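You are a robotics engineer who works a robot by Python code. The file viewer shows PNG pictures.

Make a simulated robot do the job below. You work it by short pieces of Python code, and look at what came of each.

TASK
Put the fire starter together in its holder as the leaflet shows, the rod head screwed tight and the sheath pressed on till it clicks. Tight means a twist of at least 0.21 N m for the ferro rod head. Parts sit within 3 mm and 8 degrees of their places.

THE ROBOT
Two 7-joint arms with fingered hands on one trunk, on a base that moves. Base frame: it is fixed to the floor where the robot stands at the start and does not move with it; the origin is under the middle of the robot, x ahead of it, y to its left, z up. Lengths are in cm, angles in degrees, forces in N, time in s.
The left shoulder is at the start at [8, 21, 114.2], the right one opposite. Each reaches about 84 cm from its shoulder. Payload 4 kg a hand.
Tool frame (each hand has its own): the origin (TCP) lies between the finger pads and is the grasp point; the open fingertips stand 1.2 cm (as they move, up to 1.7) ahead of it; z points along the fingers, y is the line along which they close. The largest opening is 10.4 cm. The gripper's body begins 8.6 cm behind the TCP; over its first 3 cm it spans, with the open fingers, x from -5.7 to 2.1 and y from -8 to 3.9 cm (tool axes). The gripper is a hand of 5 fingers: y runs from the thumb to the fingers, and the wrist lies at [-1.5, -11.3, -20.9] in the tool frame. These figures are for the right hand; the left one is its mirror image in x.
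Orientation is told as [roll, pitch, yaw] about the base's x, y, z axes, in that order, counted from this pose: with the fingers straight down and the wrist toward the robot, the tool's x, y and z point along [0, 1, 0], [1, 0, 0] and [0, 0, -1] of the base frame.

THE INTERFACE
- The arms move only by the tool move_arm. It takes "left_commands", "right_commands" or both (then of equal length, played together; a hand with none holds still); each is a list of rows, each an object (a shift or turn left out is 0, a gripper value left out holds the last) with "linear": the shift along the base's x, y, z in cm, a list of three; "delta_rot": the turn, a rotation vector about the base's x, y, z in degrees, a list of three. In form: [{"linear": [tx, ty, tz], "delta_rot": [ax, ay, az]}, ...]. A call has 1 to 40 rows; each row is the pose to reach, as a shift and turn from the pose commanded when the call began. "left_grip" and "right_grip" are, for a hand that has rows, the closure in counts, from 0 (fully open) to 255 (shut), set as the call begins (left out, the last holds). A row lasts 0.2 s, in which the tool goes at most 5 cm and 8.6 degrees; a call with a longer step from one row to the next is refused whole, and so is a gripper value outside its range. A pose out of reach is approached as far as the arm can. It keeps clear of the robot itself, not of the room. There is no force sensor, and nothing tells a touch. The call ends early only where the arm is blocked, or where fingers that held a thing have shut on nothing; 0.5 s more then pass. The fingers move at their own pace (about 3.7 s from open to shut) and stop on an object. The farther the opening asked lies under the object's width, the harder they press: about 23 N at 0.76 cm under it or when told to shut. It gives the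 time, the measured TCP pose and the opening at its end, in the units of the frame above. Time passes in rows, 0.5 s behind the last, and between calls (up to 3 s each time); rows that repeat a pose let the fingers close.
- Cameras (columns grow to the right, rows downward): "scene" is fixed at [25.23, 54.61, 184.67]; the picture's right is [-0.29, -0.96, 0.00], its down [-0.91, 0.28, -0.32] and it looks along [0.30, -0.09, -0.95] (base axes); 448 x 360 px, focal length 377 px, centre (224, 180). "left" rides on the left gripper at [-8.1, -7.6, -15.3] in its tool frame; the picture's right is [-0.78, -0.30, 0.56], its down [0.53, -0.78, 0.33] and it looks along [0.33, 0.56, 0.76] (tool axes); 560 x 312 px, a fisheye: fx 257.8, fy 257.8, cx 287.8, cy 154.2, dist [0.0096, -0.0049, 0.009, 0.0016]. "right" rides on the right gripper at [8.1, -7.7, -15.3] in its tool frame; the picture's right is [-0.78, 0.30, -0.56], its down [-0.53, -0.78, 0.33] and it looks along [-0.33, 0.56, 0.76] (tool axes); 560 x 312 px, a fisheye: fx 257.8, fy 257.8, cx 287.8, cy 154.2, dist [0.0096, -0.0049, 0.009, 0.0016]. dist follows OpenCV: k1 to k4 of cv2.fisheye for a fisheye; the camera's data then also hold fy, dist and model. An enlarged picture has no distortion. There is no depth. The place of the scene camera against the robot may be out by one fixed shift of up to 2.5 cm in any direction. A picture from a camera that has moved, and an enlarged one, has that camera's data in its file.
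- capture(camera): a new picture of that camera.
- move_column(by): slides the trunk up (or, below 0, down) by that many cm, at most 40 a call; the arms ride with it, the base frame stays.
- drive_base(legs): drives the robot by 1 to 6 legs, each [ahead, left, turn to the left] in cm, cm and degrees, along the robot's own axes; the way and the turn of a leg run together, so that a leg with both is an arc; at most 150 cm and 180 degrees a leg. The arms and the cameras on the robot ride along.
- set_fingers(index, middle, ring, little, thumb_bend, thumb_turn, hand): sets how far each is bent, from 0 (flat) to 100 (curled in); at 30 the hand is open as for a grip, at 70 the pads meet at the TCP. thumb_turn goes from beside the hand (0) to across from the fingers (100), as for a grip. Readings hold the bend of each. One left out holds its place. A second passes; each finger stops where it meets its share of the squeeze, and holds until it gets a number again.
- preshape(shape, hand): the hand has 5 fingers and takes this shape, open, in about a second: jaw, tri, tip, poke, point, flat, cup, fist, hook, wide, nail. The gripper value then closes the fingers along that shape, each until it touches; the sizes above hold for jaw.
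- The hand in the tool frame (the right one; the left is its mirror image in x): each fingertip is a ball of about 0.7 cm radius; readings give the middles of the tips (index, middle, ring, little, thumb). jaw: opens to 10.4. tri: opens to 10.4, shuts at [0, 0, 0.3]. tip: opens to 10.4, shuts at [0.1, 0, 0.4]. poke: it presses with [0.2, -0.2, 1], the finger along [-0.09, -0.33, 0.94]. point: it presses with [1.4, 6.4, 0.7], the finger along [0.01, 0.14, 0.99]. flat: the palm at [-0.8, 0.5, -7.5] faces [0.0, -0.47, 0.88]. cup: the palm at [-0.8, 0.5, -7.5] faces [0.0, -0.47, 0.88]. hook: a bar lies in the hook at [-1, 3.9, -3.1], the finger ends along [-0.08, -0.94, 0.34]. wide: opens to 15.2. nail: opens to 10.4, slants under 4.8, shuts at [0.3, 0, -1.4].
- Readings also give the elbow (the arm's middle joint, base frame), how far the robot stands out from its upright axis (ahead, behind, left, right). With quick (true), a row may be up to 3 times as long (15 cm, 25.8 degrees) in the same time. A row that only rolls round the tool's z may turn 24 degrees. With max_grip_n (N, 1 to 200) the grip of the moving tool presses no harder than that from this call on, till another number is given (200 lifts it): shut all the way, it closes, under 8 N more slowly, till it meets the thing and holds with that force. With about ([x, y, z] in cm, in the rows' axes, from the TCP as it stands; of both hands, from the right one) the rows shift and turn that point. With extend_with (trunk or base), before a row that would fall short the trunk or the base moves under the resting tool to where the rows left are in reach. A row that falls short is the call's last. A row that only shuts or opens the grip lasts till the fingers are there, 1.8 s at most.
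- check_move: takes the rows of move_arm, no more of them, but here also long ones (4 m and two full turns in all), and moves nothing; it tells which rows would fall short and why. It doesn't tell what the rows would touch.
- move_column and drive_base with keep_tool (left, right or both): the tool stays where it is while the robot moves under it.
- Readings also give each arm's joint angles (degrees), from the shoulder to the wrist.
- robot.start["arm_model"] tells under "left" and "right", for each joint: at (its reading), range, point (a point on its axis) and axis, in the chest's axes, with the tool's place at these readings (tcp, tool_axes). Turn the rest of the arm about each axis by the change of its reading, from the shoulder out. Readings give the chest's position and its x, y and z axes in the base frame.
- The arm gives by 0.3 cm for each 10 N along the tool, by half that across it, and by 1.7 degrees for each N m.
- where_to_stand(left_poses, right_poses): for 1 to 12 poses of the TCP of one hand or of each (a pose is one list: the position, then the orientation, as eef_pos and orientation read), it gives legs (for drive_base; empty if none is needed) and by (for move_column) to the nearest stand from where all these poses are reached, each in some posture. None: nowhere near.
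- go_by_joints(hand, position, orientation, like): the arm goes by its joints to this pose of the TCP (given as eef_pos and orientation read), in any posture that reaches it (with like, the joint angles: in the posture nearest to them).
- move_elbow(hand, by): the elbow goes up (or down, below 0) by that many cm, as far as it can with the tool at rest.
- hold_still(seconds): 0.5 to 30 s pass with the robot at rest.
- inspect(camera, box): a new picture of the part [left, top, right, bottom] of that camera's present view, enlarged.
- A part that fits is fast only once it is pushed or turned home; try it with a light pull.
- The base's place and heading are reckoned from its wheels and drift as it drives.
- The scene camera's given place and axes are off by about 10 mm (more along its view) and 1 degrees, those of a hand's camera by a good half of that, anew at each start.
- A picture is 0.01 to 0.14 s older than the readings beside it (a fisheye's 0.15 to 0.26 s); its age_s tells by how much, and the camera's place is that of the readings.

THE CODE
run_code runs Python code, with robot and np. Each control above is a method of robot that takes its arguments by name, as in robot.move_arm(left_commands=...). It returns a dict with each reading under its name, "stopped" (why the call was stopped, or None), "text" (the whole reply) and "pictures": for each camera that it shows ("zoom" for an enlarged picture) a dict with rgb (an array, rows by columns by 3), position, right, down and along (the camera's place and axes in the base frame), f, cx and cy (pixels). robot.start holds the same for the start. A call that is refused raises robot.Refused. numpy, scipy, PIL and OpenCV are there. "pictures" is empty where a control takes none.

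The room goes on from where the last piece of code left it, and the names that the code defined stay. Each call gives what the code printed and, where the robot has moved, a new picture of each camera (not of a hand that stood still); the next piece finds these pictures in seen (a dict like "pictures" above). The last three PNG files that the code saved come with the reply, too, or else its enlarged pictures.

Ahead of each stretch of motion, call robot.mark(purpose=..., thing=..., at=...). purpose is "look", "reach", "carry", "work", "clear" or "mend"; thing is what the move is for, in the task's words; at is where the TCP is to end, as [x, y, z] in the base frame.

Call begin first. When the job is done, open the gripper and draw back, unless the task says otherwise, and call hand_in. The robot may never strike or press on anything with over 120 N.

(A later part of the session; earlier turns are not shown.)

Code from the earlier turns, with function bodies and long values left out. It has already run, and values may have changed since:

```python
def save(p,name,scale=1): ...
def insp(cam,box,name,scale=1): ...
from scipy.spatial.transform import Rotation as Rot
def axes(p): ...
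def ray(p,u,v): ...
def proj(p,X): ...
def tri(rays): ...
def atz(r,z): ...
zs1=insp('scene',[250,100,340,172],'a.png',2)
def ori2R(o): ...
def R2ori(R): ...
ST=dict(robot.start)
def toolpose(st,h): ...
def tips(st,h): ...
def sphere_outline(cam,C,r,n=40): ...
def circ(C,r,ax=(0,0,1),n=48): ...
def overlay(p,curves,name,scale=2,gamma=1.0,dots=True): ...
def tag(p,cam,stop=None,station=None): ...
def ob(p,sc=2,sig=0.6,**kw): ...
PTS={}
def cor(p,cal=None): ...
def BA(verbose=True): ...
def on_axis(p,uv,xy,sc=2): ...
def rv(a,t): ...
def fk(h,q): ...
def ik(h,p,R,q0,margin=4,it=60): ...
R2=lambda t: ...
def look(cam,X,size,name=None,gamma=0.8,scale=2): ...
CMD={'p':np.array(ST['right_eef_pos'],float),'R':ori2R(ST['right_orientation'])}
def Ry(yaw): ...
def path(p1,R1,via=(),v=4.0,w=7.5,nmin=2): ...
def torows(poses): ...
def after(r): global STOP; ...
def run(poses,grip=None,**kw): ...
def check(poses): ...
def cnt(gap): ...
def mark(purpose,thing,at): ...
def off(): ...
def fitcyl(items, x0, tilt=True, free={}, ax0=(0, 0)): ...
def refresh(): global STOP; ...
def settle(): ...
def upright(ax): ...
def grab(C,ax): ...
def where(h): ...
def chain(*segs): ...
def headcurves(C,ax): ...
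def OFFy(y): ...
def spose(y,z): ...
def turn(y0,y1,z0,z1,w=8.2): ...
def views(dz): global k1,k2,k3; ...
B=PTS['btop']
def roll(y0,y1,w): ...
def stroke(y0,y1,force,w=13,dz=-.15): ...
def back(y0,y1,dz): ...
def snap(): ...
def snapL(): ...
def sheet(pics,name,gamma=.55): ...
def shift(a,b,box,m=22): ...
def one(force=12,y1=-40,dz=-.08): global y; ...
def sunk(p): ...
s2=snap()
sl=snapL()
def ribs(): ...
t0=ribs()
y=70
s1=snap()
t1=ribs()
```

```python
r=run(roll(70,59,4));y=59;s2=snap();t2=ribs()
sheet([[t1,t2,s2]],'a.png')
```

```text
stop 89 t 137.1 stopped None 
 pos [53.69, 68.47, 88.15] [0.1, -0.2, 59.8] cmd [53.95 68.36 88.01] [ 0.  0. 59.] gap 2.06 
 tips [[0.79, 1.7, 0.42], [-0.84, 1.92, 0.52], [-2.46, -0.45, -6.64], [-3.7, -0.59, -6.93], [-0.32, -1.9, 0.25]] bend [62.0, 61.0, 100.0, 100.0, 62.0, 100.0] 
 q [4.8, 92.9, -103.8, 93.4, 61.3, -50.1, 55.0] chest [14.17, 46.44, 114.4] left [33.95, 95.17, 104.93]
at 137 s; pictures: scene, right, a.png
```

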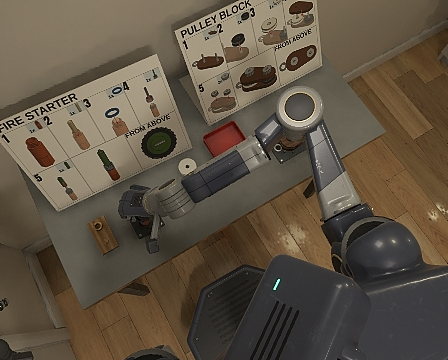

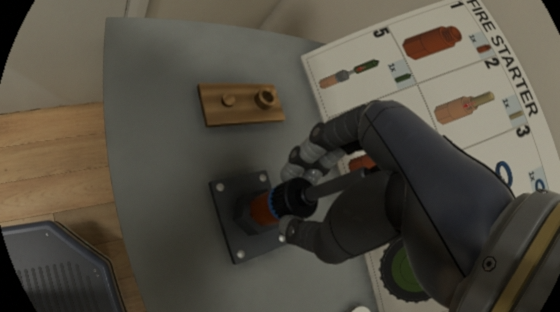

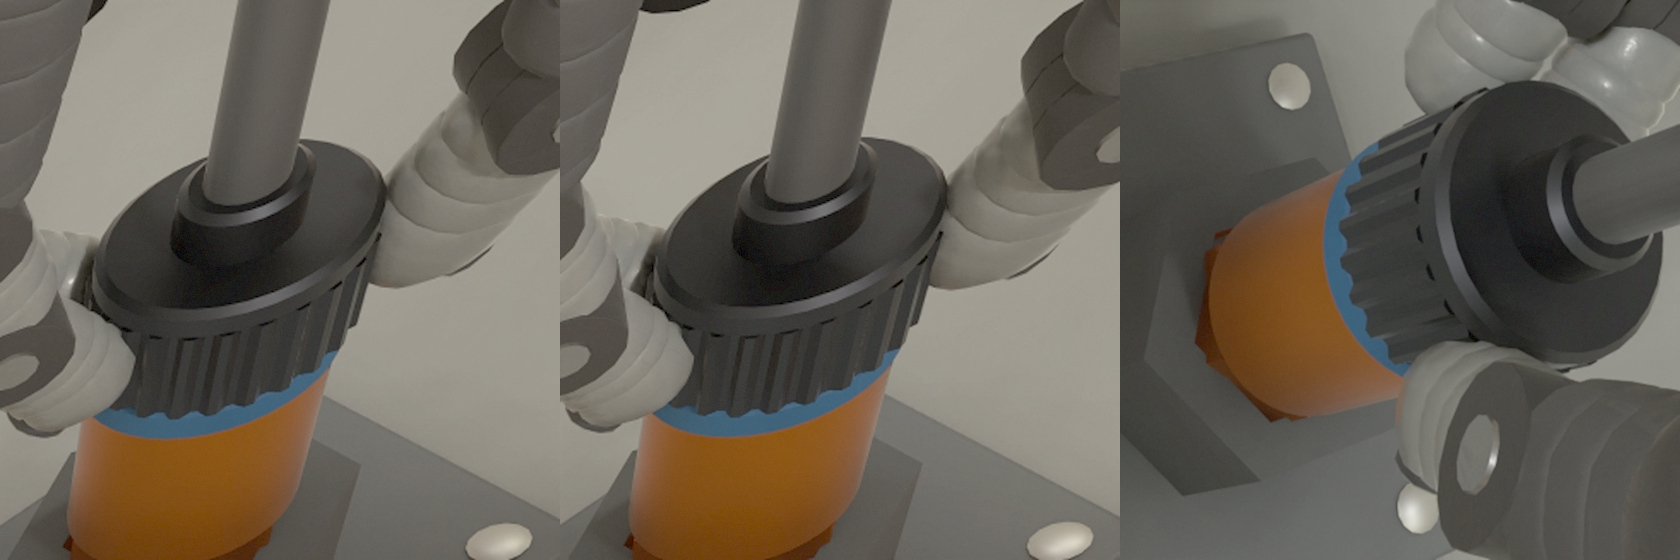

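```python
r=run(roll(59,53,3));y=53;s2=snap();t3=ribs()
sheet([[t2,t3,s2]],'a.png')
```

```text
stop 90 t 137.9 stopped None 
 pos [53.44, 68.52, 88.15] [0.0, -0.2, 53.9] cmd [53.95 68.36 88.01] [ 0.  0. 53.] gap 2.01 
 tips [[0.85, 1.58, 0.44], [-0.94, 1.99, 0.35], [-2.46, -0.45, -6.64], [-3.7, -0.59, -6.93], [-0.1, -1.72, 0.21]] bend [63.0, 60.0, 100.0, 100.0, 62.0, 100.0] 
 q [3.2, 92.7, -103.4, 94.0, 57.9, -54.7, 63.2] chest [14.05, 46.31, 114.38] left [33.95, 95.23, 104.86]
at 138 s; pictures: scene, right, a.png
```

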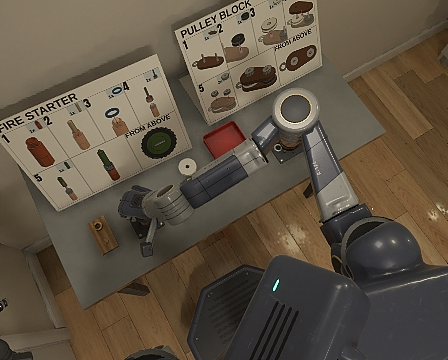

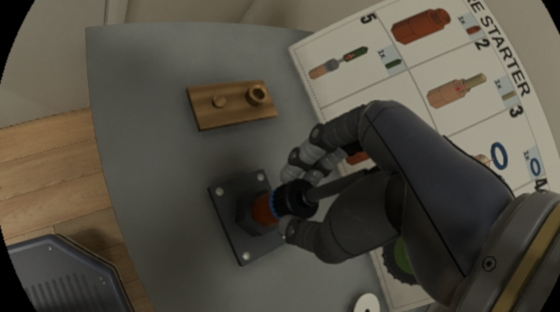

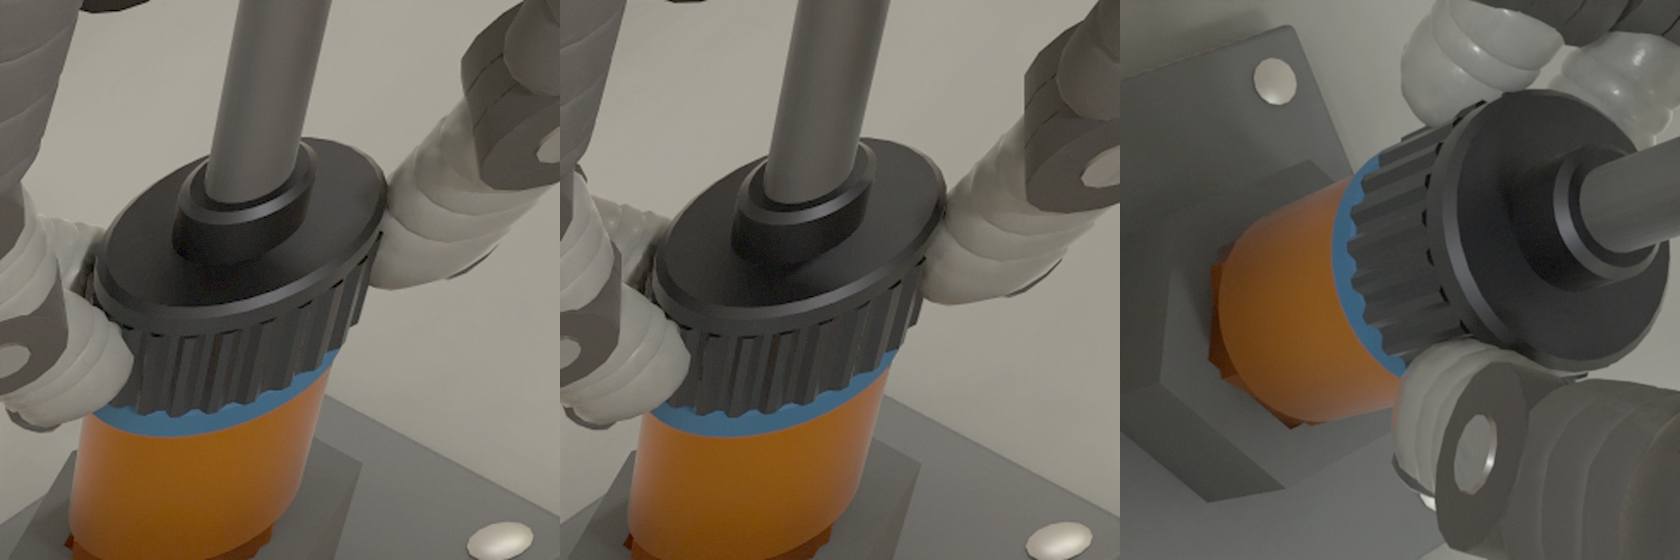

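```python
Sh=PTS['stop'];print(Sh)
e=[atz(ray(cor(zs1),u/2,v/2),Sh[2]+.45) for u,v in ((91,464),(128,485))];print(np.degrees(np.arctan2(*(e[0]-e[1])[1::-1])), np.degrees(np.arctan2(*(PTS['hA']+PTS['hB']-PTS['hC']-PTS['hD'])[1::-1])))
p0=CMD['p'].copy();R4=Ry(12);OFF=np.array([-.2,-.08,.2])
p1=np.array([Sh[0],Sh[1],89.3])
ps=chain(lambda:[(p0+[0,0,z],CMD['R']) for z in (1,3,5.5,8)],lambda:path(p1-OFF,R4,via=[p0+[0,0,14],p0+[1,-6,13],p1+[0,2,8]],v=4.5))
print(np.array([p for p,_ in ps]));c=check(ps)
if 'every row' in c['text']:
    mark('clear','ferro rod head',p0+[0,0,9])
    r=run([(p0,CMD['R'])],grip=cnt(4.3))
    mark('reach','sheath',[Sh[0],Sh[1],84.3])
    r=run(ps);settle()
    m1=look('right',Sh-[0,0,2.5],10,'a.png');m3=look('scene',Sh-[0,0,2],14,'b.png');m2=look('left',B+[0,0,1],14,'c.png',gamma=.6)
```

```text
[63.33 32.24 86.19]
40.607155682630136 103.54520093164123
[[53.95 68.36 89.01]
 [53.95 68.36 91.01]
 [53.95 68.36 93.51]
 [53.95 68.36 96.01]
 [53.98 68.19 97.41]
 [54.41 66.31 99.34]
 [55.43 62.25 99.91]
 [56.51 58.15 99.66]
 [57.61 54.09 99.07]
 [58.71 50.07 98.27]
 [59.82 46.09 97.26]
 [60.91 42.17 96.02]
 [61.96 38.37 94.47]
 [62.93 34.81 92.38]
 [63.42 32.88 90.39]
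 [63.53 32.32 89.1 ]]
every row is in reach
right fingertips at the last pose, as now bent (base frame): [[64.7, 33.5, 88.8], [65.5, 31.8, 88.8], [63.4, 29.7, 95.8], [63.5, 28.5, 96.2], [61.6, 31.8, 89.0]]
stop 91 t 139.4 stopped None 
 pos [53.69, 68.19, 88.11] [0.0, -0.1, 53.1] cmd [53.95 68.36 88.01] [ 0.  0. 53.] gap 4.3 
 tips [[0.92, 2.78, 0.39], [-0.86, 2.93, 0.45], [-2.52, -0.67, -5.73], [-3.6, -0.86, -6.34], [0.05, -3.03, 0.29]] bend [54.0, 53.0, 96.0, 97.0, 54.0, 100.0] 
 q [3.1, 92.7, -103.5, 93.9, 57.8, -55.3, 63.9] chest [14.23, 46.26, 114.41] left [33.95, 95.09, 104.81]
stop 92 t 143.2 stopped None 
 pos [63.29, 32.03, 89.18] [-0.1, 0.0, 12.3] cmd [63.53 32.32 89.1 ] [ 0.  0. 12.] gap 4.3 
 tips [[0.92, 2.78, 0.39], [-0.86, 2.93, 0.45], [-2.54, -0.69, -5.54], [-3.67, -0.78, -6.28], [0.05, -3.03, 0.29]] bend [54.0, 53.0, 95.0, 96.0, 54.0, 100.0] 
 q [69.9, 88.5, -99.4, 119.9, 51.8, -61.1, 61.0] chest [14.06, 46.21, 114.3] left [34.05, 94.99, 105.01]
stop 93 t 143.7 stopped None 
 pos [63.24, 32.02, 89.14] [-0.1, 0.0, 12.3] cmd [63.53 32.32 89.1 ] [ 0.  0. 12.] gap 4.3 
 tips [[0.92, 2.78, 0.39], [-0.86, 2.93, 0.45], [-2.54, -0.69, -5.54], [-3.67, -0.78, -6.28], [0.05, -3.03, 0.29]] bend [54.0, 53.0, 95.0, 96.0, 54.0, 100.0] 
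 q [69.9, 88.4, -99.5, 120.0, 51.7, -61.1, 61.1] chest [14.06, 46.2, 114.3] left [34.05, 94.99, 105.01]
at 144 s; pictures: scene, right, a.png, b.png, c.png
```

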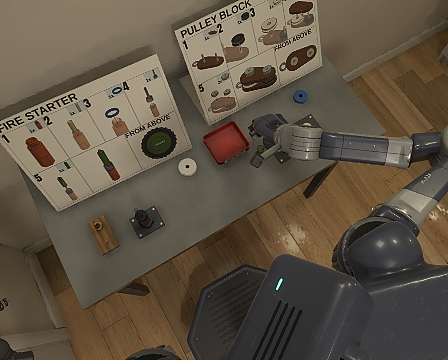

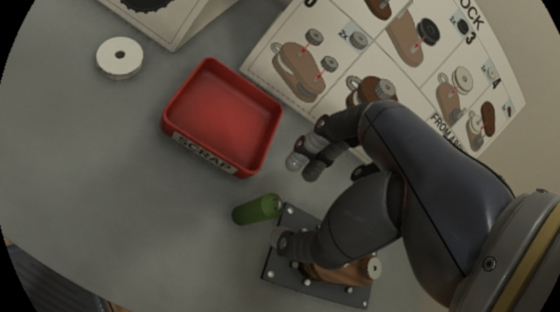

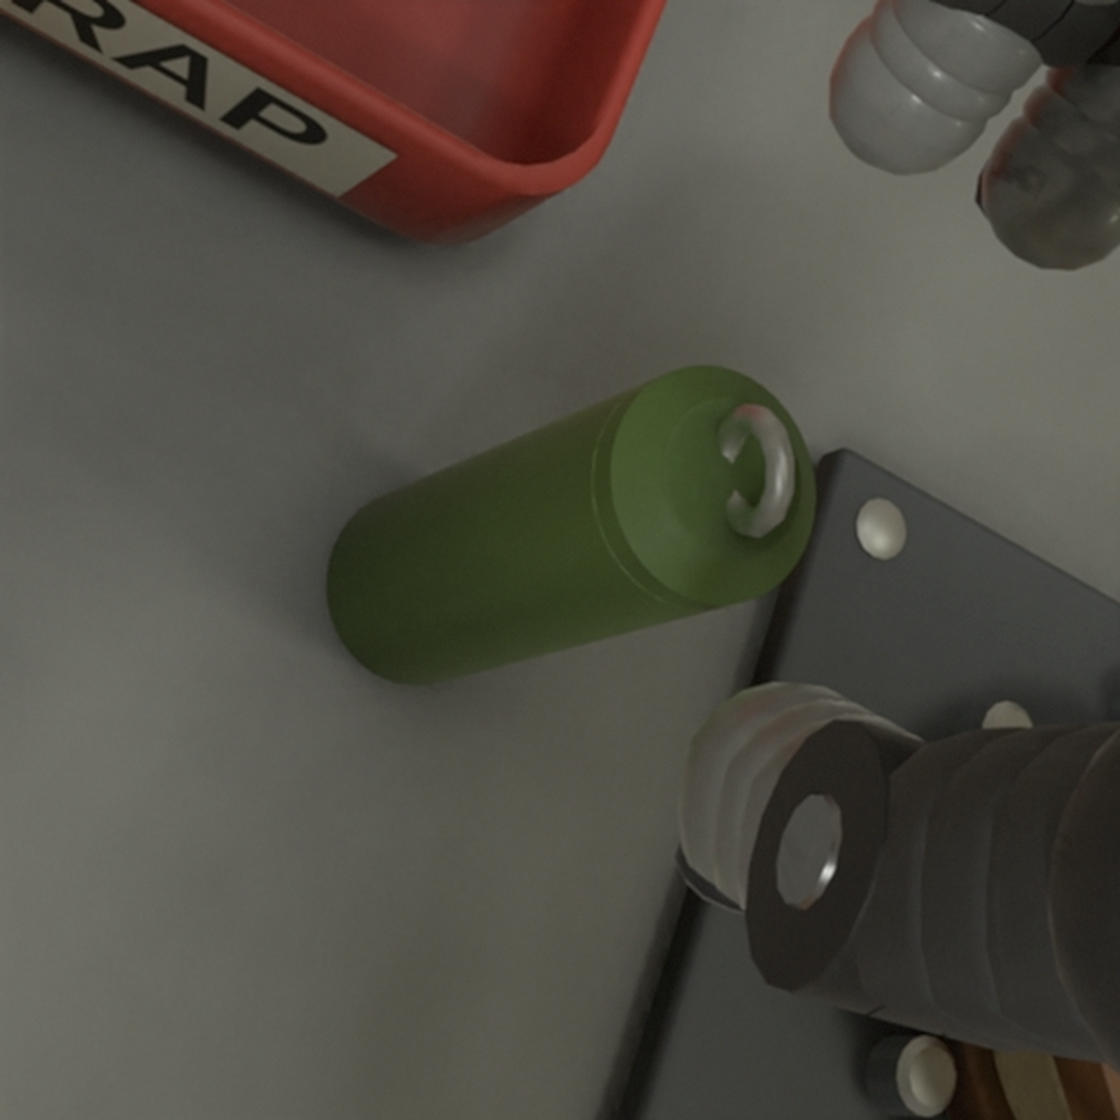

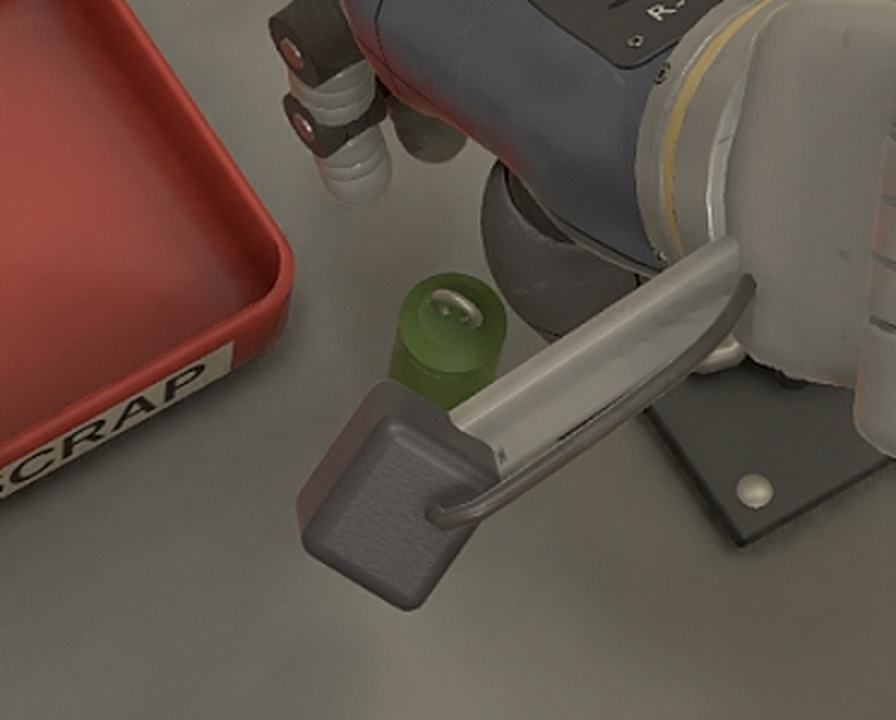

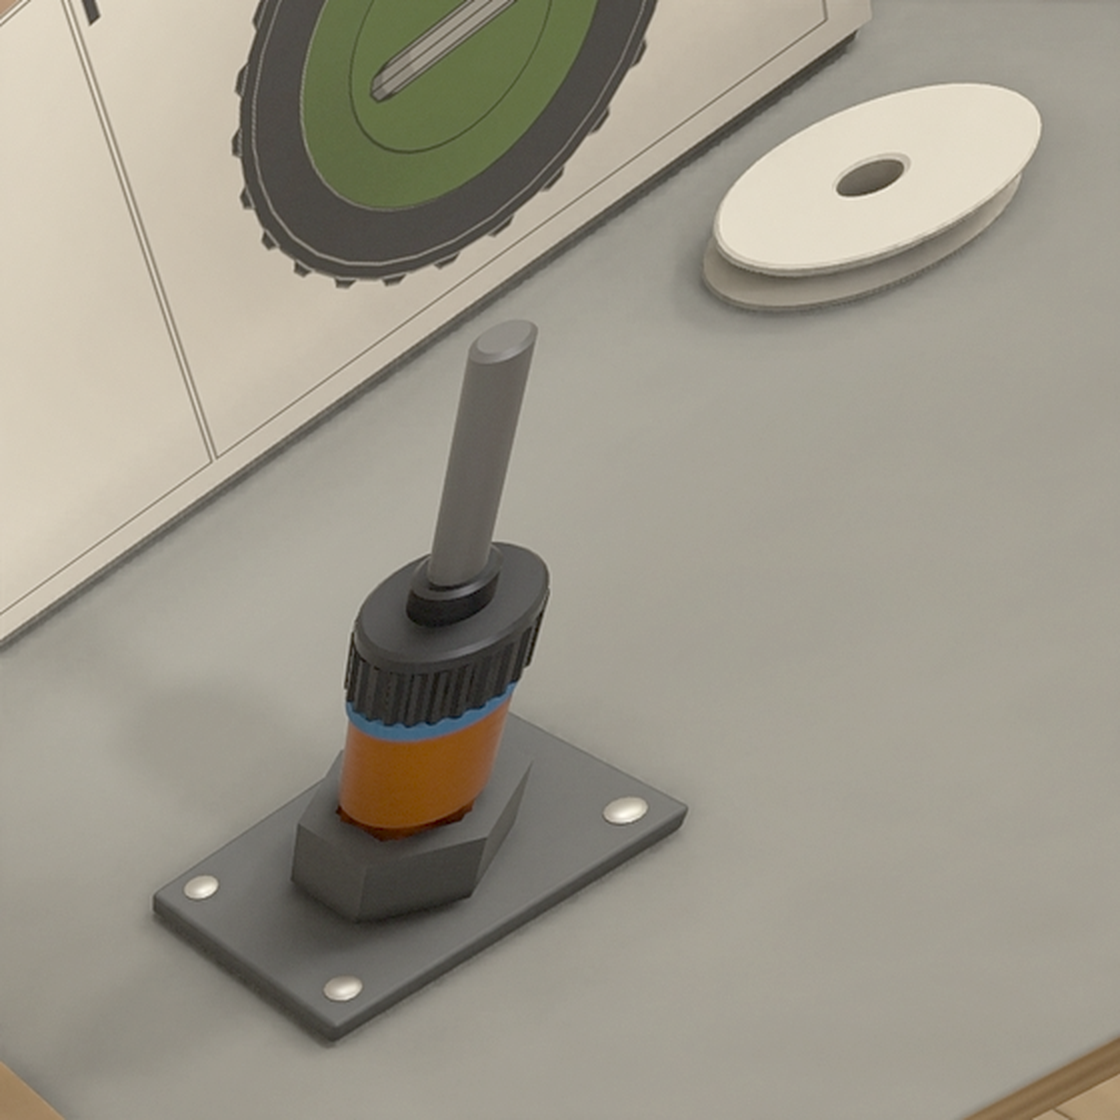

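```python
ob(m1,sig=1,pA=(881,528));ob(m1,sig=1.5,stop=(713,485));ob(m3,stop=(453,323),pB=(755,491));ob(m2,sig=.8,hA=(201,887),hB=(343,988),hC=(625,810),white=(873,175))
BA(['stop','btop']);Sh=PTS['stop'];B=PTS['btop']
Sb,_=fitcyl([(m1,0,'r',[(327,585),(338,535),(338,632),(370,671),(405,685)]),
 (m1,'L','r',[(611,470),(630,405),(700,365),(770,392),(816,490),(795,565),(740,601),(640,560)]),
 (m3,'L','r',[(398,323),(415,287),(453,272),(492,288),(508,323),(453,373)])],Sh-[0,0,6.1],tilt=False,free={'r':1.,'L':6.1})
print(grab(Sh,np.array([0,0,1.])))
for p,uv in ((m3,((432,295),(481,322))),(m1,((750,403),(757,538)))):
    e=[atz(ray(cor(p),u/2,v/2),Sh[2]+.6) for u,v in uv];print(np.degrees(np.arctan2(*(e[0]-e[1])[1::-1])),e)
print(on_axis(m2,(503,338),B[:2]),on_axis(m2,(453,604),B[:2]))
```

```text
cost 80.4 n 271
('cam', 'scene') [-0.12 -0.09  1.55  0.44 -0.01  0.06] +- [0.21 0.27 0.08 0.14 0.11 0.04]
('cam', 'left') [ 0.43  0.58 -0.86  0.14  0.14 -0.15] +- [0.08 0.08 0.07 0.11 0.09 0.07]
('station', 0) [-0.34 -0.37 -0.46] +- [0.08 0.12 0.1 ]
('cam', 'right') [-0.63  0.12  0.46 -0.25  0.32  0.16] +- [0.04 0.04 0.06 0.09 0.08 0.07]
btop [53.81 68.32 87.79] +- [0.03 0.03 0.07]
stop [63.3  32.23 86.19] +- [0.04 0.03 0.07]
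C [63.33 32.21 79.89] +- [0.03 0.02 0.09] tilt deg [0. 0.] +- [0.01 0.01] {'r': 1.058, 'L': 6.274} rms 0.009
(array([0.2 , 0.11, 2.95]), array([-0., -0., -1.]))
41.363187824372844 [array([63.75, 32.56, 86.79]), array([62.94, 31.84, 86.79])]
37.3319487555272 [array([63.8 , 32.56, 86.79]), array([62.87, 31.85, 86.79])]
(array([53.82, 68.33, 94.56]), [0.02, 0.02]) (array([53.8 , 68.29, 88.61]), [0.03, 0.03])
at 144 s; pictures: none, as the robot has not moved
```

```python
OFF=off()*0.85
p1=np.array([Sh[0],Sh[1],84.3])-R4@[.05,0,0]
r=run(path(p1-OFF,R4,v=1.6),grip=cnt(3.0))
d=grab(Sh,np.array([0,0,1.]))[0];print(d)
corr=R4@[d[0]-.05,d[1],0]*0.7
r=run([(CMD['p']+corr,CMD['R'])]*7,grip=255,max_grip_n=8);refresh()
m1=look('right',Sh-[0,0,2.5],10,'a.png',scale=1.5);m3=look('scene',Sh-[0,0,2],14,'b.png')
```

```text
stop 95 t 145.4 stopped None 
 pos [63.37, 32.3, 84.19] [-0.1, 0.0, 12.3] cmd [63.56 32.43 84.27] [ 0.  0. 12.] gap 3.02 
 tips [[0.82, 2.26, 0.39], [-0.92, 2.1, 0.42], [-2.48, -0.74, -5.48], [-3.71, -0.77, -6.2], [0.01, -2.36, 0.33]] bend [58.0, 58.0, 95.0, 96.0, 58.0, 100.0] 
 q [69.4, 81.9, -107.1, 117.2, 41.3, -57.9, 63.5] chest [13.97, 46.11, 114.24] left [34.05, 94.99, 105.01]
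[-0.06 -0.08 -2.  ]
stop 96 t 147.9 stopped None 
 pos [63.36, 32.3, 84.21] [-0.1, 0.0, 12.3] cmd [63.53 32.35 84.27] [ 0.  0. 12.] gap 1.39 
 tips [[0.95, 1.28, 0.42], [-0.91, 1.21, 0.37], [-2.46, -0.54, -6.52], [-3.67, -0.59, -7.0], [0.03, -1.57, 0.21]] bend [65.0, 66.0, 100.0, 100.0, 64.0, 100.0] 
 q [69.4, 81.9, -107.1, 117.3, 41.3, -57.9, 63.5] chest [13.97, 46.1, 114.24] left [34.05, 94.99, 105.02]
at 148 s; pictures: scene, right, a.png, b.png
```

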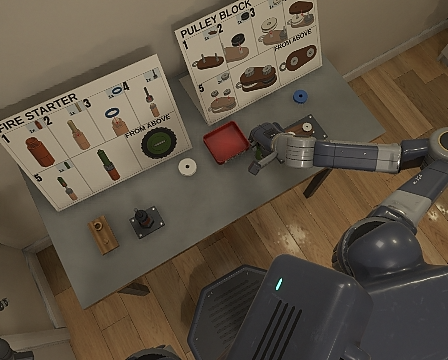

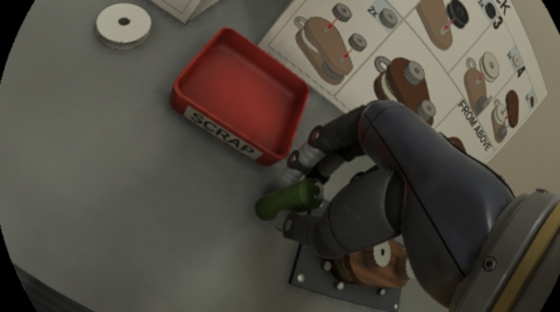

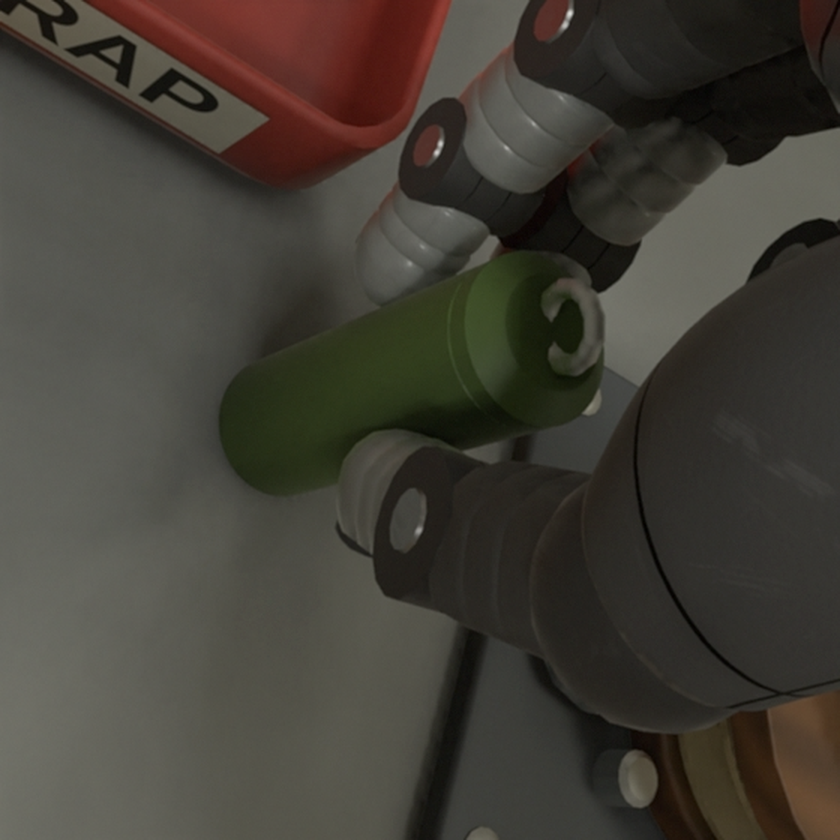

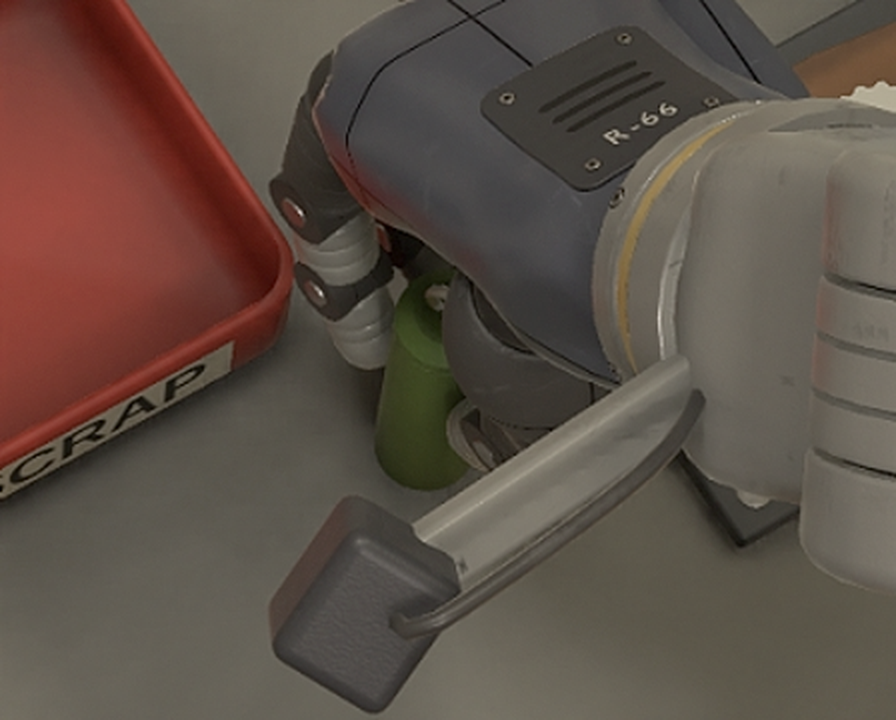

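```python
R5=Ry(76.5);p0=CMD['p'].copy();OFF=np.array([-.18,-.02,.12])
p1=np.array([B[0],B[1],99.75])-R5@[.05,-.08,0]
ps=chain(lambda:[(p0+[0,0,z],R4) for z in (.7,2.2)],lambda:path(p1-OFF,R5,via=[p0+[0,0,15],p0+[-2,7,20],p1+[1,-4,4]],v=4.4))
print(np.array([p for p,_ in ps]));c=check(ps+[(p1-[0,0,7.5],R5)])
if 'every row' in c['text']:
    mark('carry','sheath',p1)
    r=run(ps,grip=255,max_grip_n=20);settle()
    RT=np.array([B[0],B[1],94.56])
    n1=look('right',RT+[0,0,2],11,'a.png',gamma=.6);n2=look('left',RT+[0,0,1],13,'b.png',gamma=.6);n3=look('scene',RT+[0,0,-3],13,'c.png',gamma=.6)
```

```text
[[ 63.53  32.35  84.97]
 [ 63.53  32.35  86.47]
 [ 63.52  32.38  87.88]
 [ 63.42  32.72  90.69]
 [ 63.03  34.15  94.65]
 [ 62.28  36.85  97.81]
 [ 61.33  40.39  99.94]
 [ 60.28  44.28 101.26]
 [ 59.2   48.32 102.03]
 [ 58.12  52.41 102.38]
 [ 57.04  56.52 102.4 ]
 [ 55.98  60.62 102.09]
 [ 54.95  64.67 101.35]
 [ 54.32  67.26 100.42]
 [ 54.06  68.4   99.63]]
every row is in reach
right fingertips at the last pose, as now bent (base frame): [[53.1, 69.8, 92.0], [54.8, 69.3, 92.0], [56.0, 67.2, 98.9], [57.1, 66.9, 99.4], [53.3, 66.7, 92.1]]
stop 98 t 151.4 stopped None 
 pos [53.76, 68.68, 99.69] [0.0, 0.1, 76.6] cmd [54.06 68.4  99.63] [ 0.   0.  76.5] gap 1.03 
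 tips [[0.94, 1.2, 0.38], [-1.05, 1.09, 0.37], [-2.47, -0.39, -6.41], [-3.67, -0.59, -7.0], [-0.12, -1.41, 0.18]] bend [66.0, 67.0, 100.0, 100.0, 64.0, 100.0] 
 q [8.0, 95.5, -82.6, 88.6, 83.8, -62.2, 19.0] chest [14.23, 46.28, 114.21] left [33.97, 95.25, 104.96]
stop 99 t 151.9 stopped None 
 pos [53.79, 68.47, 99.68] [0.1, 0.0, 76.6] cmd [54.06 68.4  99.63] [ 0.   0.  76.5] gap 1.03 
 tips [[0.94, 1.2, 0.38], [-1.05, 1.09, 0.37], [-2.47, -0.39, -6.41], [-3.67, -0.59, -7.0], [-0.12, -1.41, 0.18]] bend [66.0, 68.0, 100.0, 100.0, 64.0, 100.0] 
 q [8.2, 95.5, -82.5, 88.7, 83.8, -62.2, 19.1] chest [14.23, 46.28, 114.21] left [33.97, 95.26, 104.95]
at 152 s; pictures: scene, right, a.png, b.png, c.png
```

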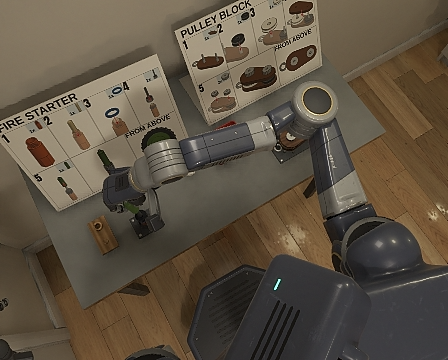

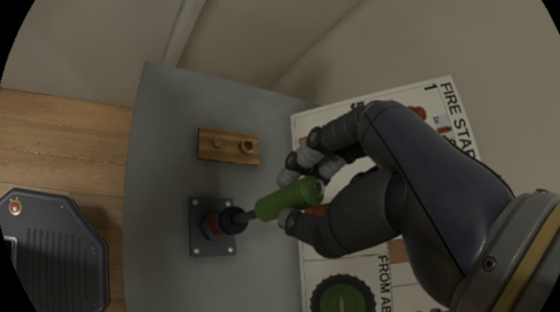

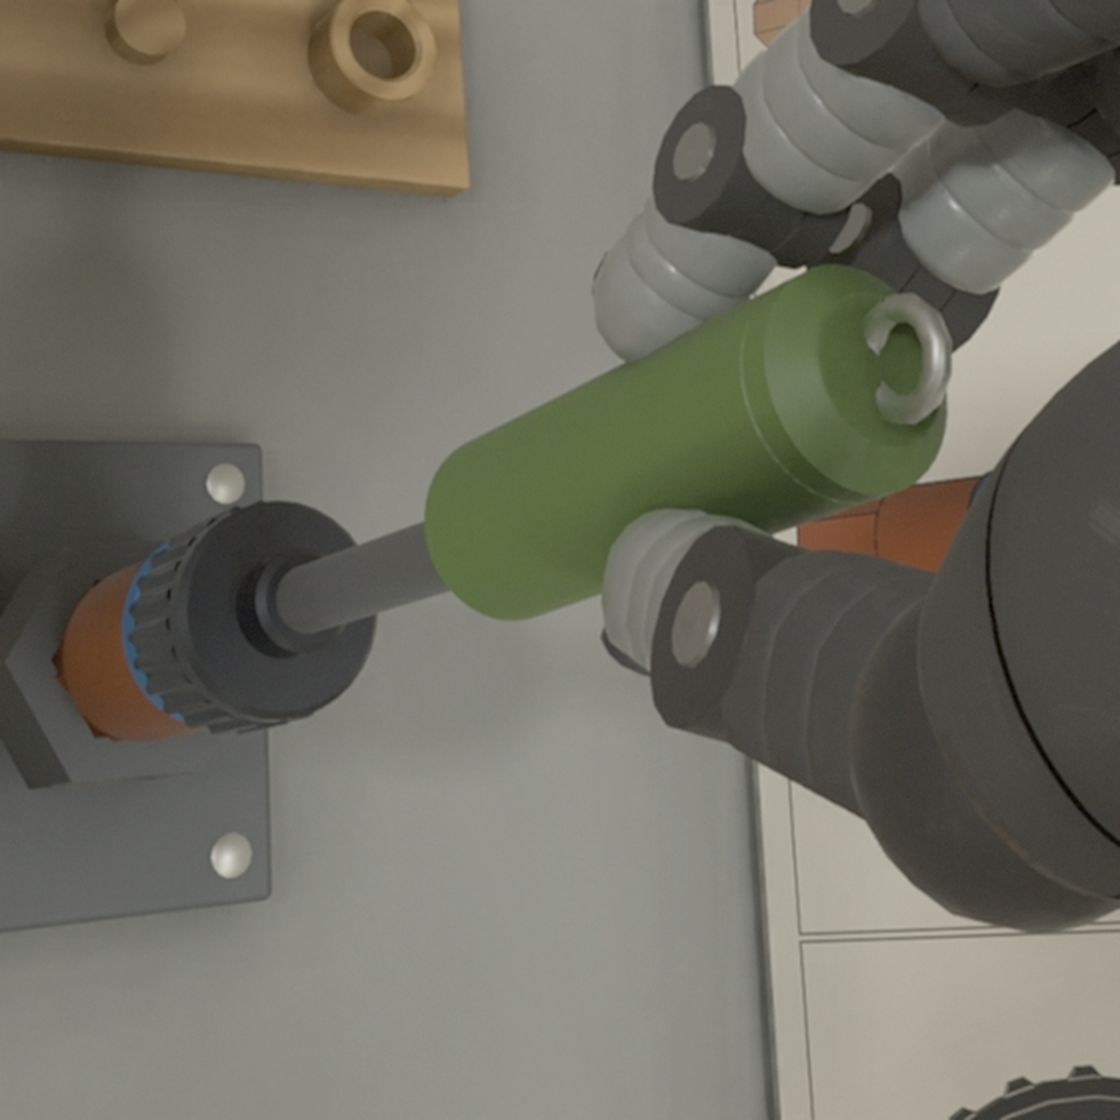

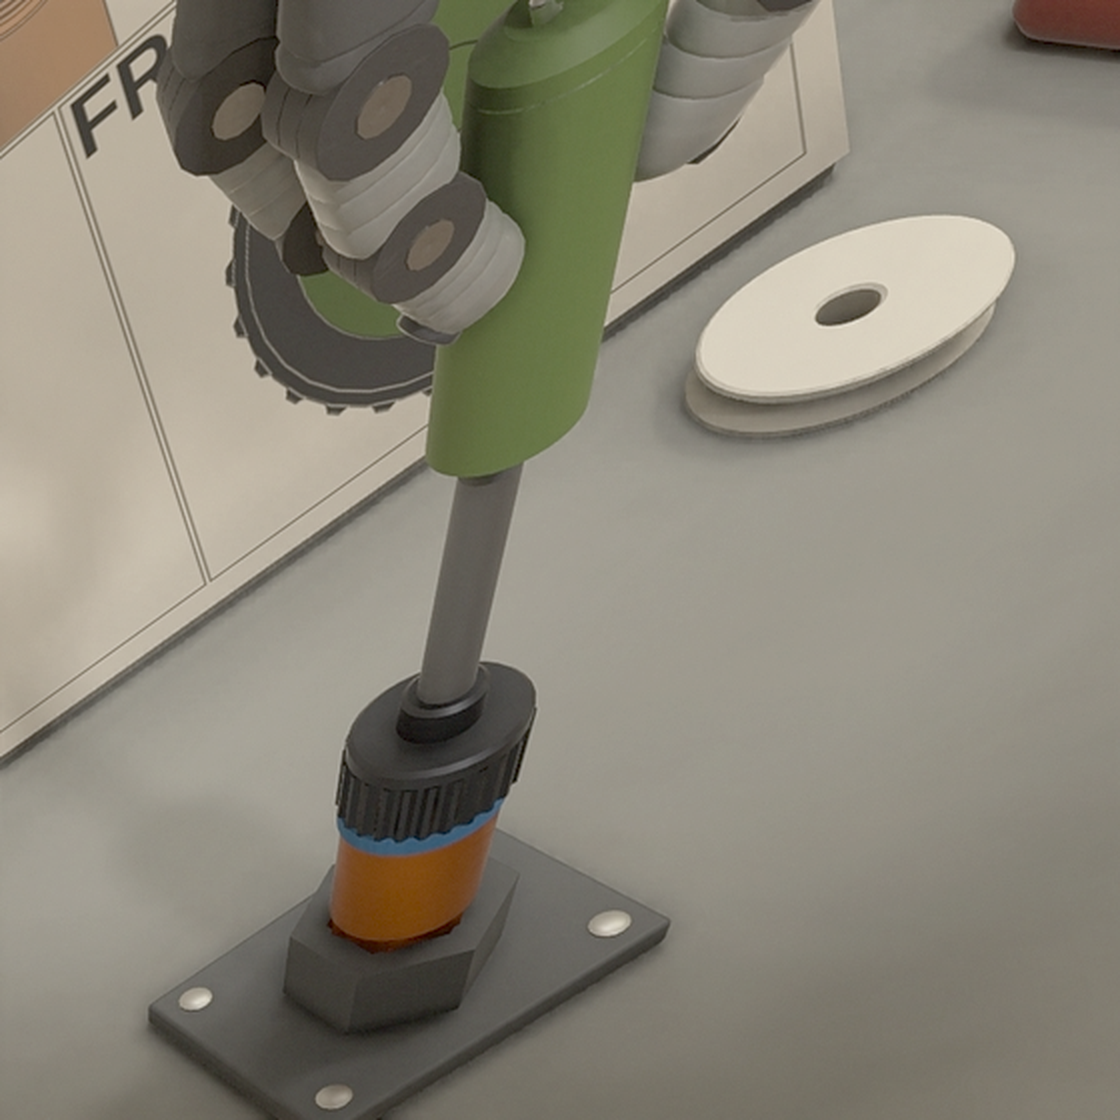

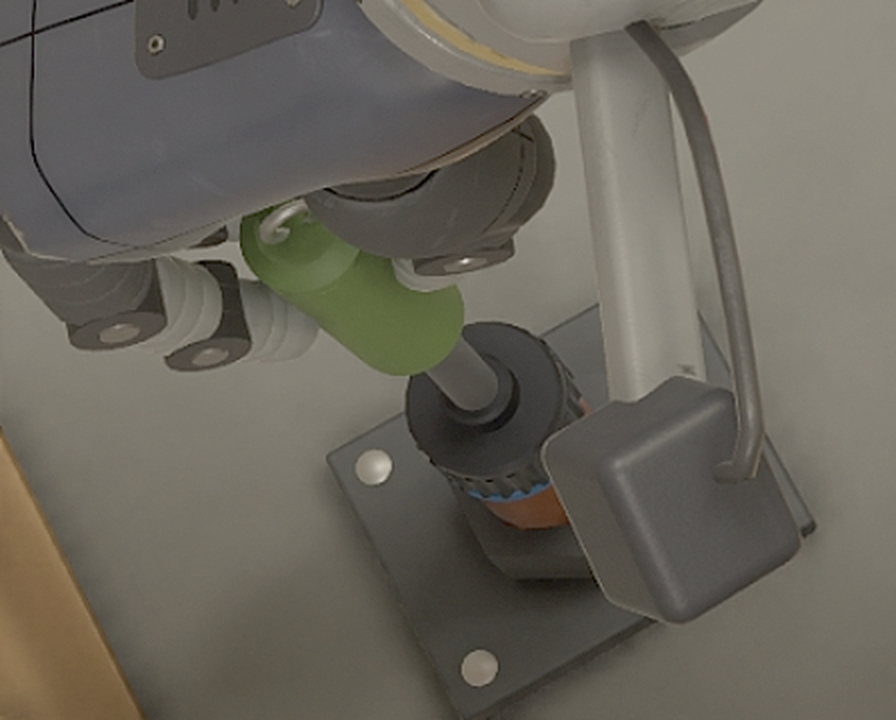

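```python
ob(n1,sig=1,hA=(226,483),hD=(231,855));ob(n2,sig=.8,hA=(195,999),hB=(333,1097),hC=(609,924),white=(852,305))
BA(['btop']);B=PTS['btop']
RT,rax=fitcyl([(n1,None,.445,[(320,559),(370,541),(415,525),(350,621),(400,606),(440,594)]),(n2,None,.445,[(453,495),(437,585),(422,665),(517,490),(499,577),(482,655)]),(n3,None,.445,[(435,381),(475,350)])],np.array([B[0],B[1],94.56]))
RT=RT+rax*(94.56-RT[2]);print(RT)
Sb,ax=fitcyl([(n1,0,'r',[(424,520),(435,475),(433,565),(465,605),(505,619)]),
 (n1,None,'r',[(490,433),(600,376),(720,316),(560,607),(595,596),(800,523)]),
 (n1,'L','r',[(763,360),(775,300),(830,265),(880,278),(947,405),(930,468),(785,430),(835,483)]),
 (n2,0,'r',[(428,464),(450,476),(490,474),(540,452),(578,424)]),
 (n2,None,'r',[(432,400),(464,125),(598,365),(617,265),(652,85)]),
 (n2,'L','r',[(475,82),(510,87),(570,68),(630,30)]),
 (n3,0,'r',[(380,371),(405,376),(440,362),(464,320)]),(n3,None,'r',[(330,336),(280,297)]),(n3,'L','r',[(240,235),(250,265)])],RT+[0,0,1.],free={'r':1.05,'L':6.2},ax0=(0,.04))
print(Sb-RT,grab(Sb,ax))
e=[atz(ray(cor(n1),u/2,v/2),Sb[2]+6.8) for u,v in ((903,292),(917,424))];print(np.degrees(np.arctan2(*(e[0]-e[1])[1::-1])))
```

```text
cost 86.1 n 283
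('cam', 'scene') [-0.11 -0.1   1.54  0.44 -0.01  0.06] +- [0.21 0.27 0.08 0.14 0.11 0.04]
('cam', 'left') [ 0.44  0.56 -0.87  0.13  0.12 -0.17] +- [0.08 0.08 0.07 0.11 0.09 0.07]
('station', 0) [-0.34 -0.35 -0.47] +- [0.08 0.12 0.1 ]
('cam', 'right') [-0.63  0.12  0.46 -0.23  0.32  0.16] +- [0.04 0.04 0.06 0.09 0.08 0.07]
btop [53.81 68.32 87.79] +- [0.03 0.03 0.07]
C [53.87 68.38 94.56] +- [ 0.14  0.06 10.  ] tilt deg [0.78 0.34] +- [0.52 0.3 ] {} rms 0.01
[53.87 68.38 94.56]
C [53.68 68.38 95.31] +- [0.01 0.01 0.02] tilt deg [0.15 2.83] +- [0.14 0.09] {'r': 1.049, 'L': 6.244} rms 0.019
[-0.19 -0.    0.75] (array([ 0.08, -0.12,  4.37]), array([ 0.01,  0.05, -1.  ]))
100.99270692557398
at 152 s; pictures: none, as the robot has not moved
```

```python
H=grab(Sb,ax);AX=np.array([53.84,68.35,0])
Q=Rot.from_euler('z',1.5,degrees=True).as_matrix()@upright(ax);pm=np.array(ST['right_eef_pos']);OFF=off()*0.5+np.array([-.2,-.05,.12])*0.5
pa=AX+[0,0,94.9]+Q@(pm-Sb)-OFF;Ra=Q@CMD['R']
ps=path(pa,Ra,nmin=3)+[(pa-[0,0,z],Ra) for z in (.3,.7,1.3,2.1,2.9,3.7,4.4,4.9)]
mark('carry','sheath',ps[-1][0]+OFF)
r=run(ps);settle()
c,a=where(H);print(c-AX,np.degrees(a[:2]))
def sview():
    global n1,n2
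    c,a=where(H);cs=[circ(c,1.05,a),circ(c+6.24*a,1.05,a),circ(AX+[0,0,88.75],1.05)]
    n1=look('right',AX+[0,0,91],10,None);n2=look('left',AX+[0,0,90],11,None)
    overlay(cor(n1),cs,'a.png',gamma=.55);overlay(cor(n2),cs,'b.png',gamma=.55)
sview()
```

```text
stop 101 t 154.3 stopped None 
 pos [54.09, 68.19, 94.42] [0.6, -2.6, 78.1] cmd [54.18 68.22 94.29] [ 0.52 -2.78 77.99] gap 0.99 
 tips [[0.99, 1.07, 0.49], [-0.83, 1.1, 0.41], [-2.47, -0.39, -6.41], [-3.67, -0.59, -7.0], [-0.2, -1.5, 0.42]] bend [67.0, 68.0, 100.0, 100.0, 64.0, 100.0] 
 q [11.2, 88.4, -87.1, 91.5, 77.7, -54.5, 17.6] chest [14.23, 46.27, 114.19] left [33.98, 95.26, 104.95]
stop 102 t 154.8 stopped None 
 pos [54.09, 68.19, 94.45] [0.5, -2.7, 78.0] cmd [54.18 68.22 94.29] [ 0.52 -2.78 77.99] gap 1.04 
 tips [[0.99, 1.07, 0.49], [-0.87, 1.01, 0.4], [-2.47, -0.39, -6.41], [-3.67, -0.59, -7.0], [-0.2, -1.5, 0.42]] bend [67.0, 68.0, 100.0, 100.0, 64.0, 100.0] 
 q [11.3, 88.4, -87.1, 91.5, 77.7, -54.5, 17.6] chest [14.23, 46.27, 114.19] left [33.97, 95.26, 104.95]
[ 0.15 -0.05 90.08] [-0.09  0.11]
at 155 s; pictures: scene, right, a.png, b.png
```

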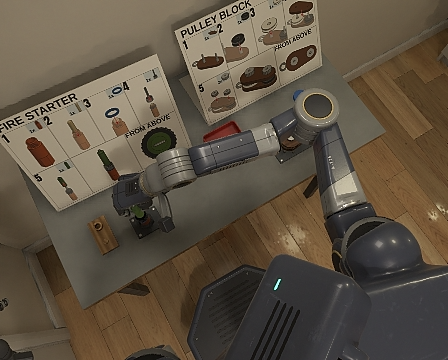

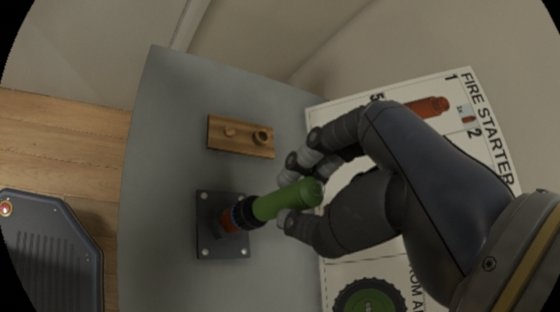

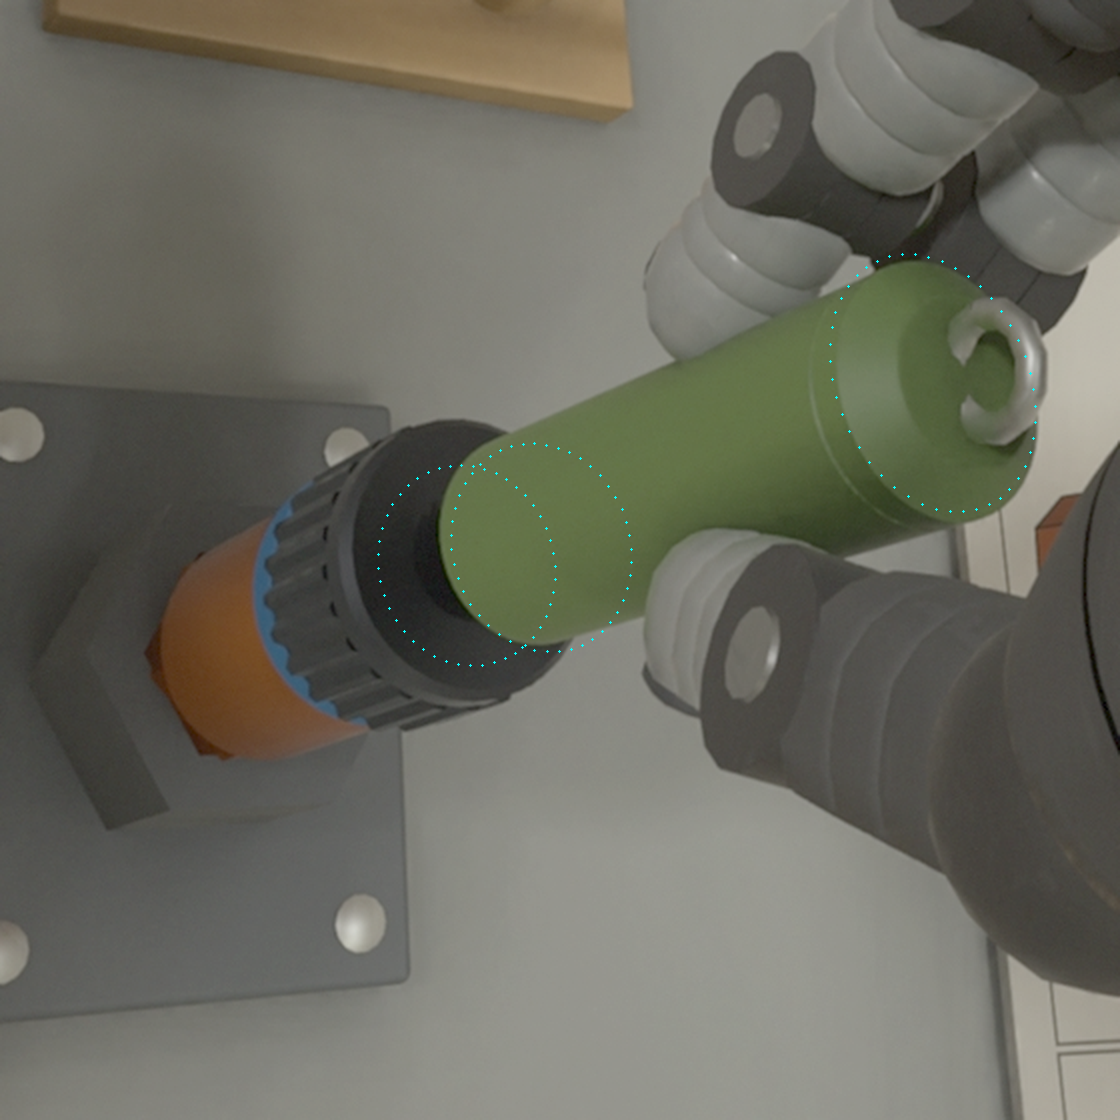

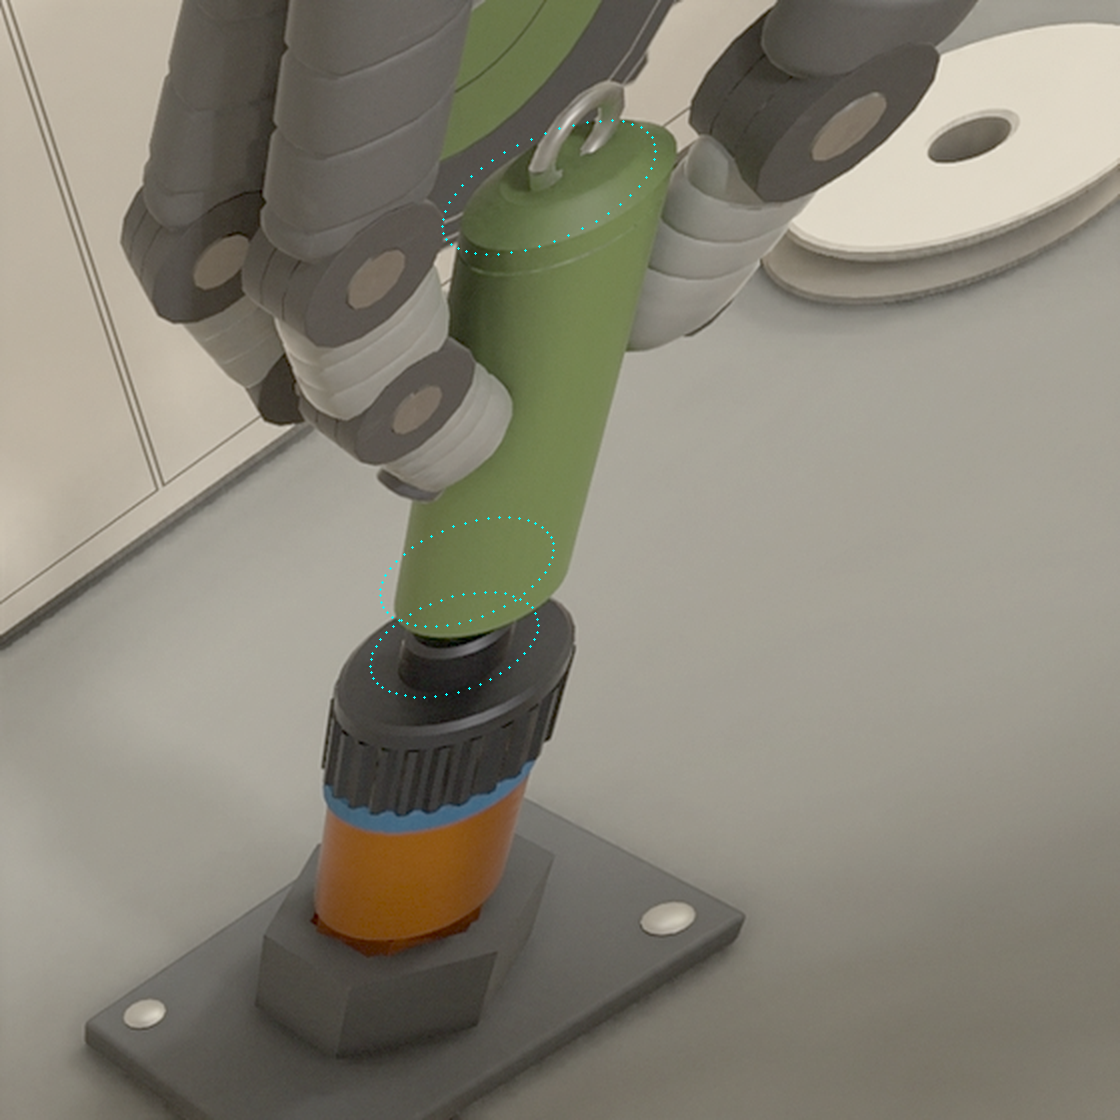

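```python
p0=CMD['p'].copy()
mark('work','sheath',p0-[0,0,1.4])
r=run([(p0+[-.03,0,-z],Ra) for z in (.3,.6,.9,1.2,1.45,1.7,1.95)],grip=255,max_grip_n=23);settle()
c,a=where(H);print(c-AX,np.degrees(a[:2]))
sview()
```

```text
stop 104 t 156.4 stopped None 
 pos [53.96, 68.28, 93.09] [0.4, -3.1, 78.1] cmd [54.15 68.22 92.34] [ 0.52 -2.78 77.99] gap 1.1 
 tips [[0.94, 1.2, 0.38], [-1.03, 1.0, 0.29], [-2.47, -0.39, -6.41], [-3.67, -0.59, -7.0], [-0.06, -1.4, 0.19]] bend [66.0, 68.0, 100.0, 100.0, 64.0, 100.0] 
 q [11.4, 86.4, -88.3, 91.7, 75.3, -52.9, 18.0] chest [14.13, 46.28, 114.32] left [33.92, 95.28, 104.95]
stop 105 t 156.9 stopped None 
 pos [54.27, 68.32, 93.11] [0.2, -3.2, 78.0] cmd [54.15 68.22 92.34] [ 0.52 -2.78 77.99] gap 1.02 
 tips [[0.66, 1.32, 0.37], [-0.8, 0.99, 0.34], [-2.47, -0.39, -6.41], [-3.67, -0.59, -7.0], [0.18, -1.57, 0.23]] bend [65.0, 68.0, 100.0, 100.0, 64.0, 100.0] 
 q [11.4, 86.5, -88.3, 91.6, 75.2, -52.9, 18.1] chest [14.03, 46.25, 114.27] left [34.01, 95.27, 104.92]
[ 0.36  0.11 88.74] [-0.49 -0.32]
at 157 s; pictures: scene, right, a.png, b.png
```

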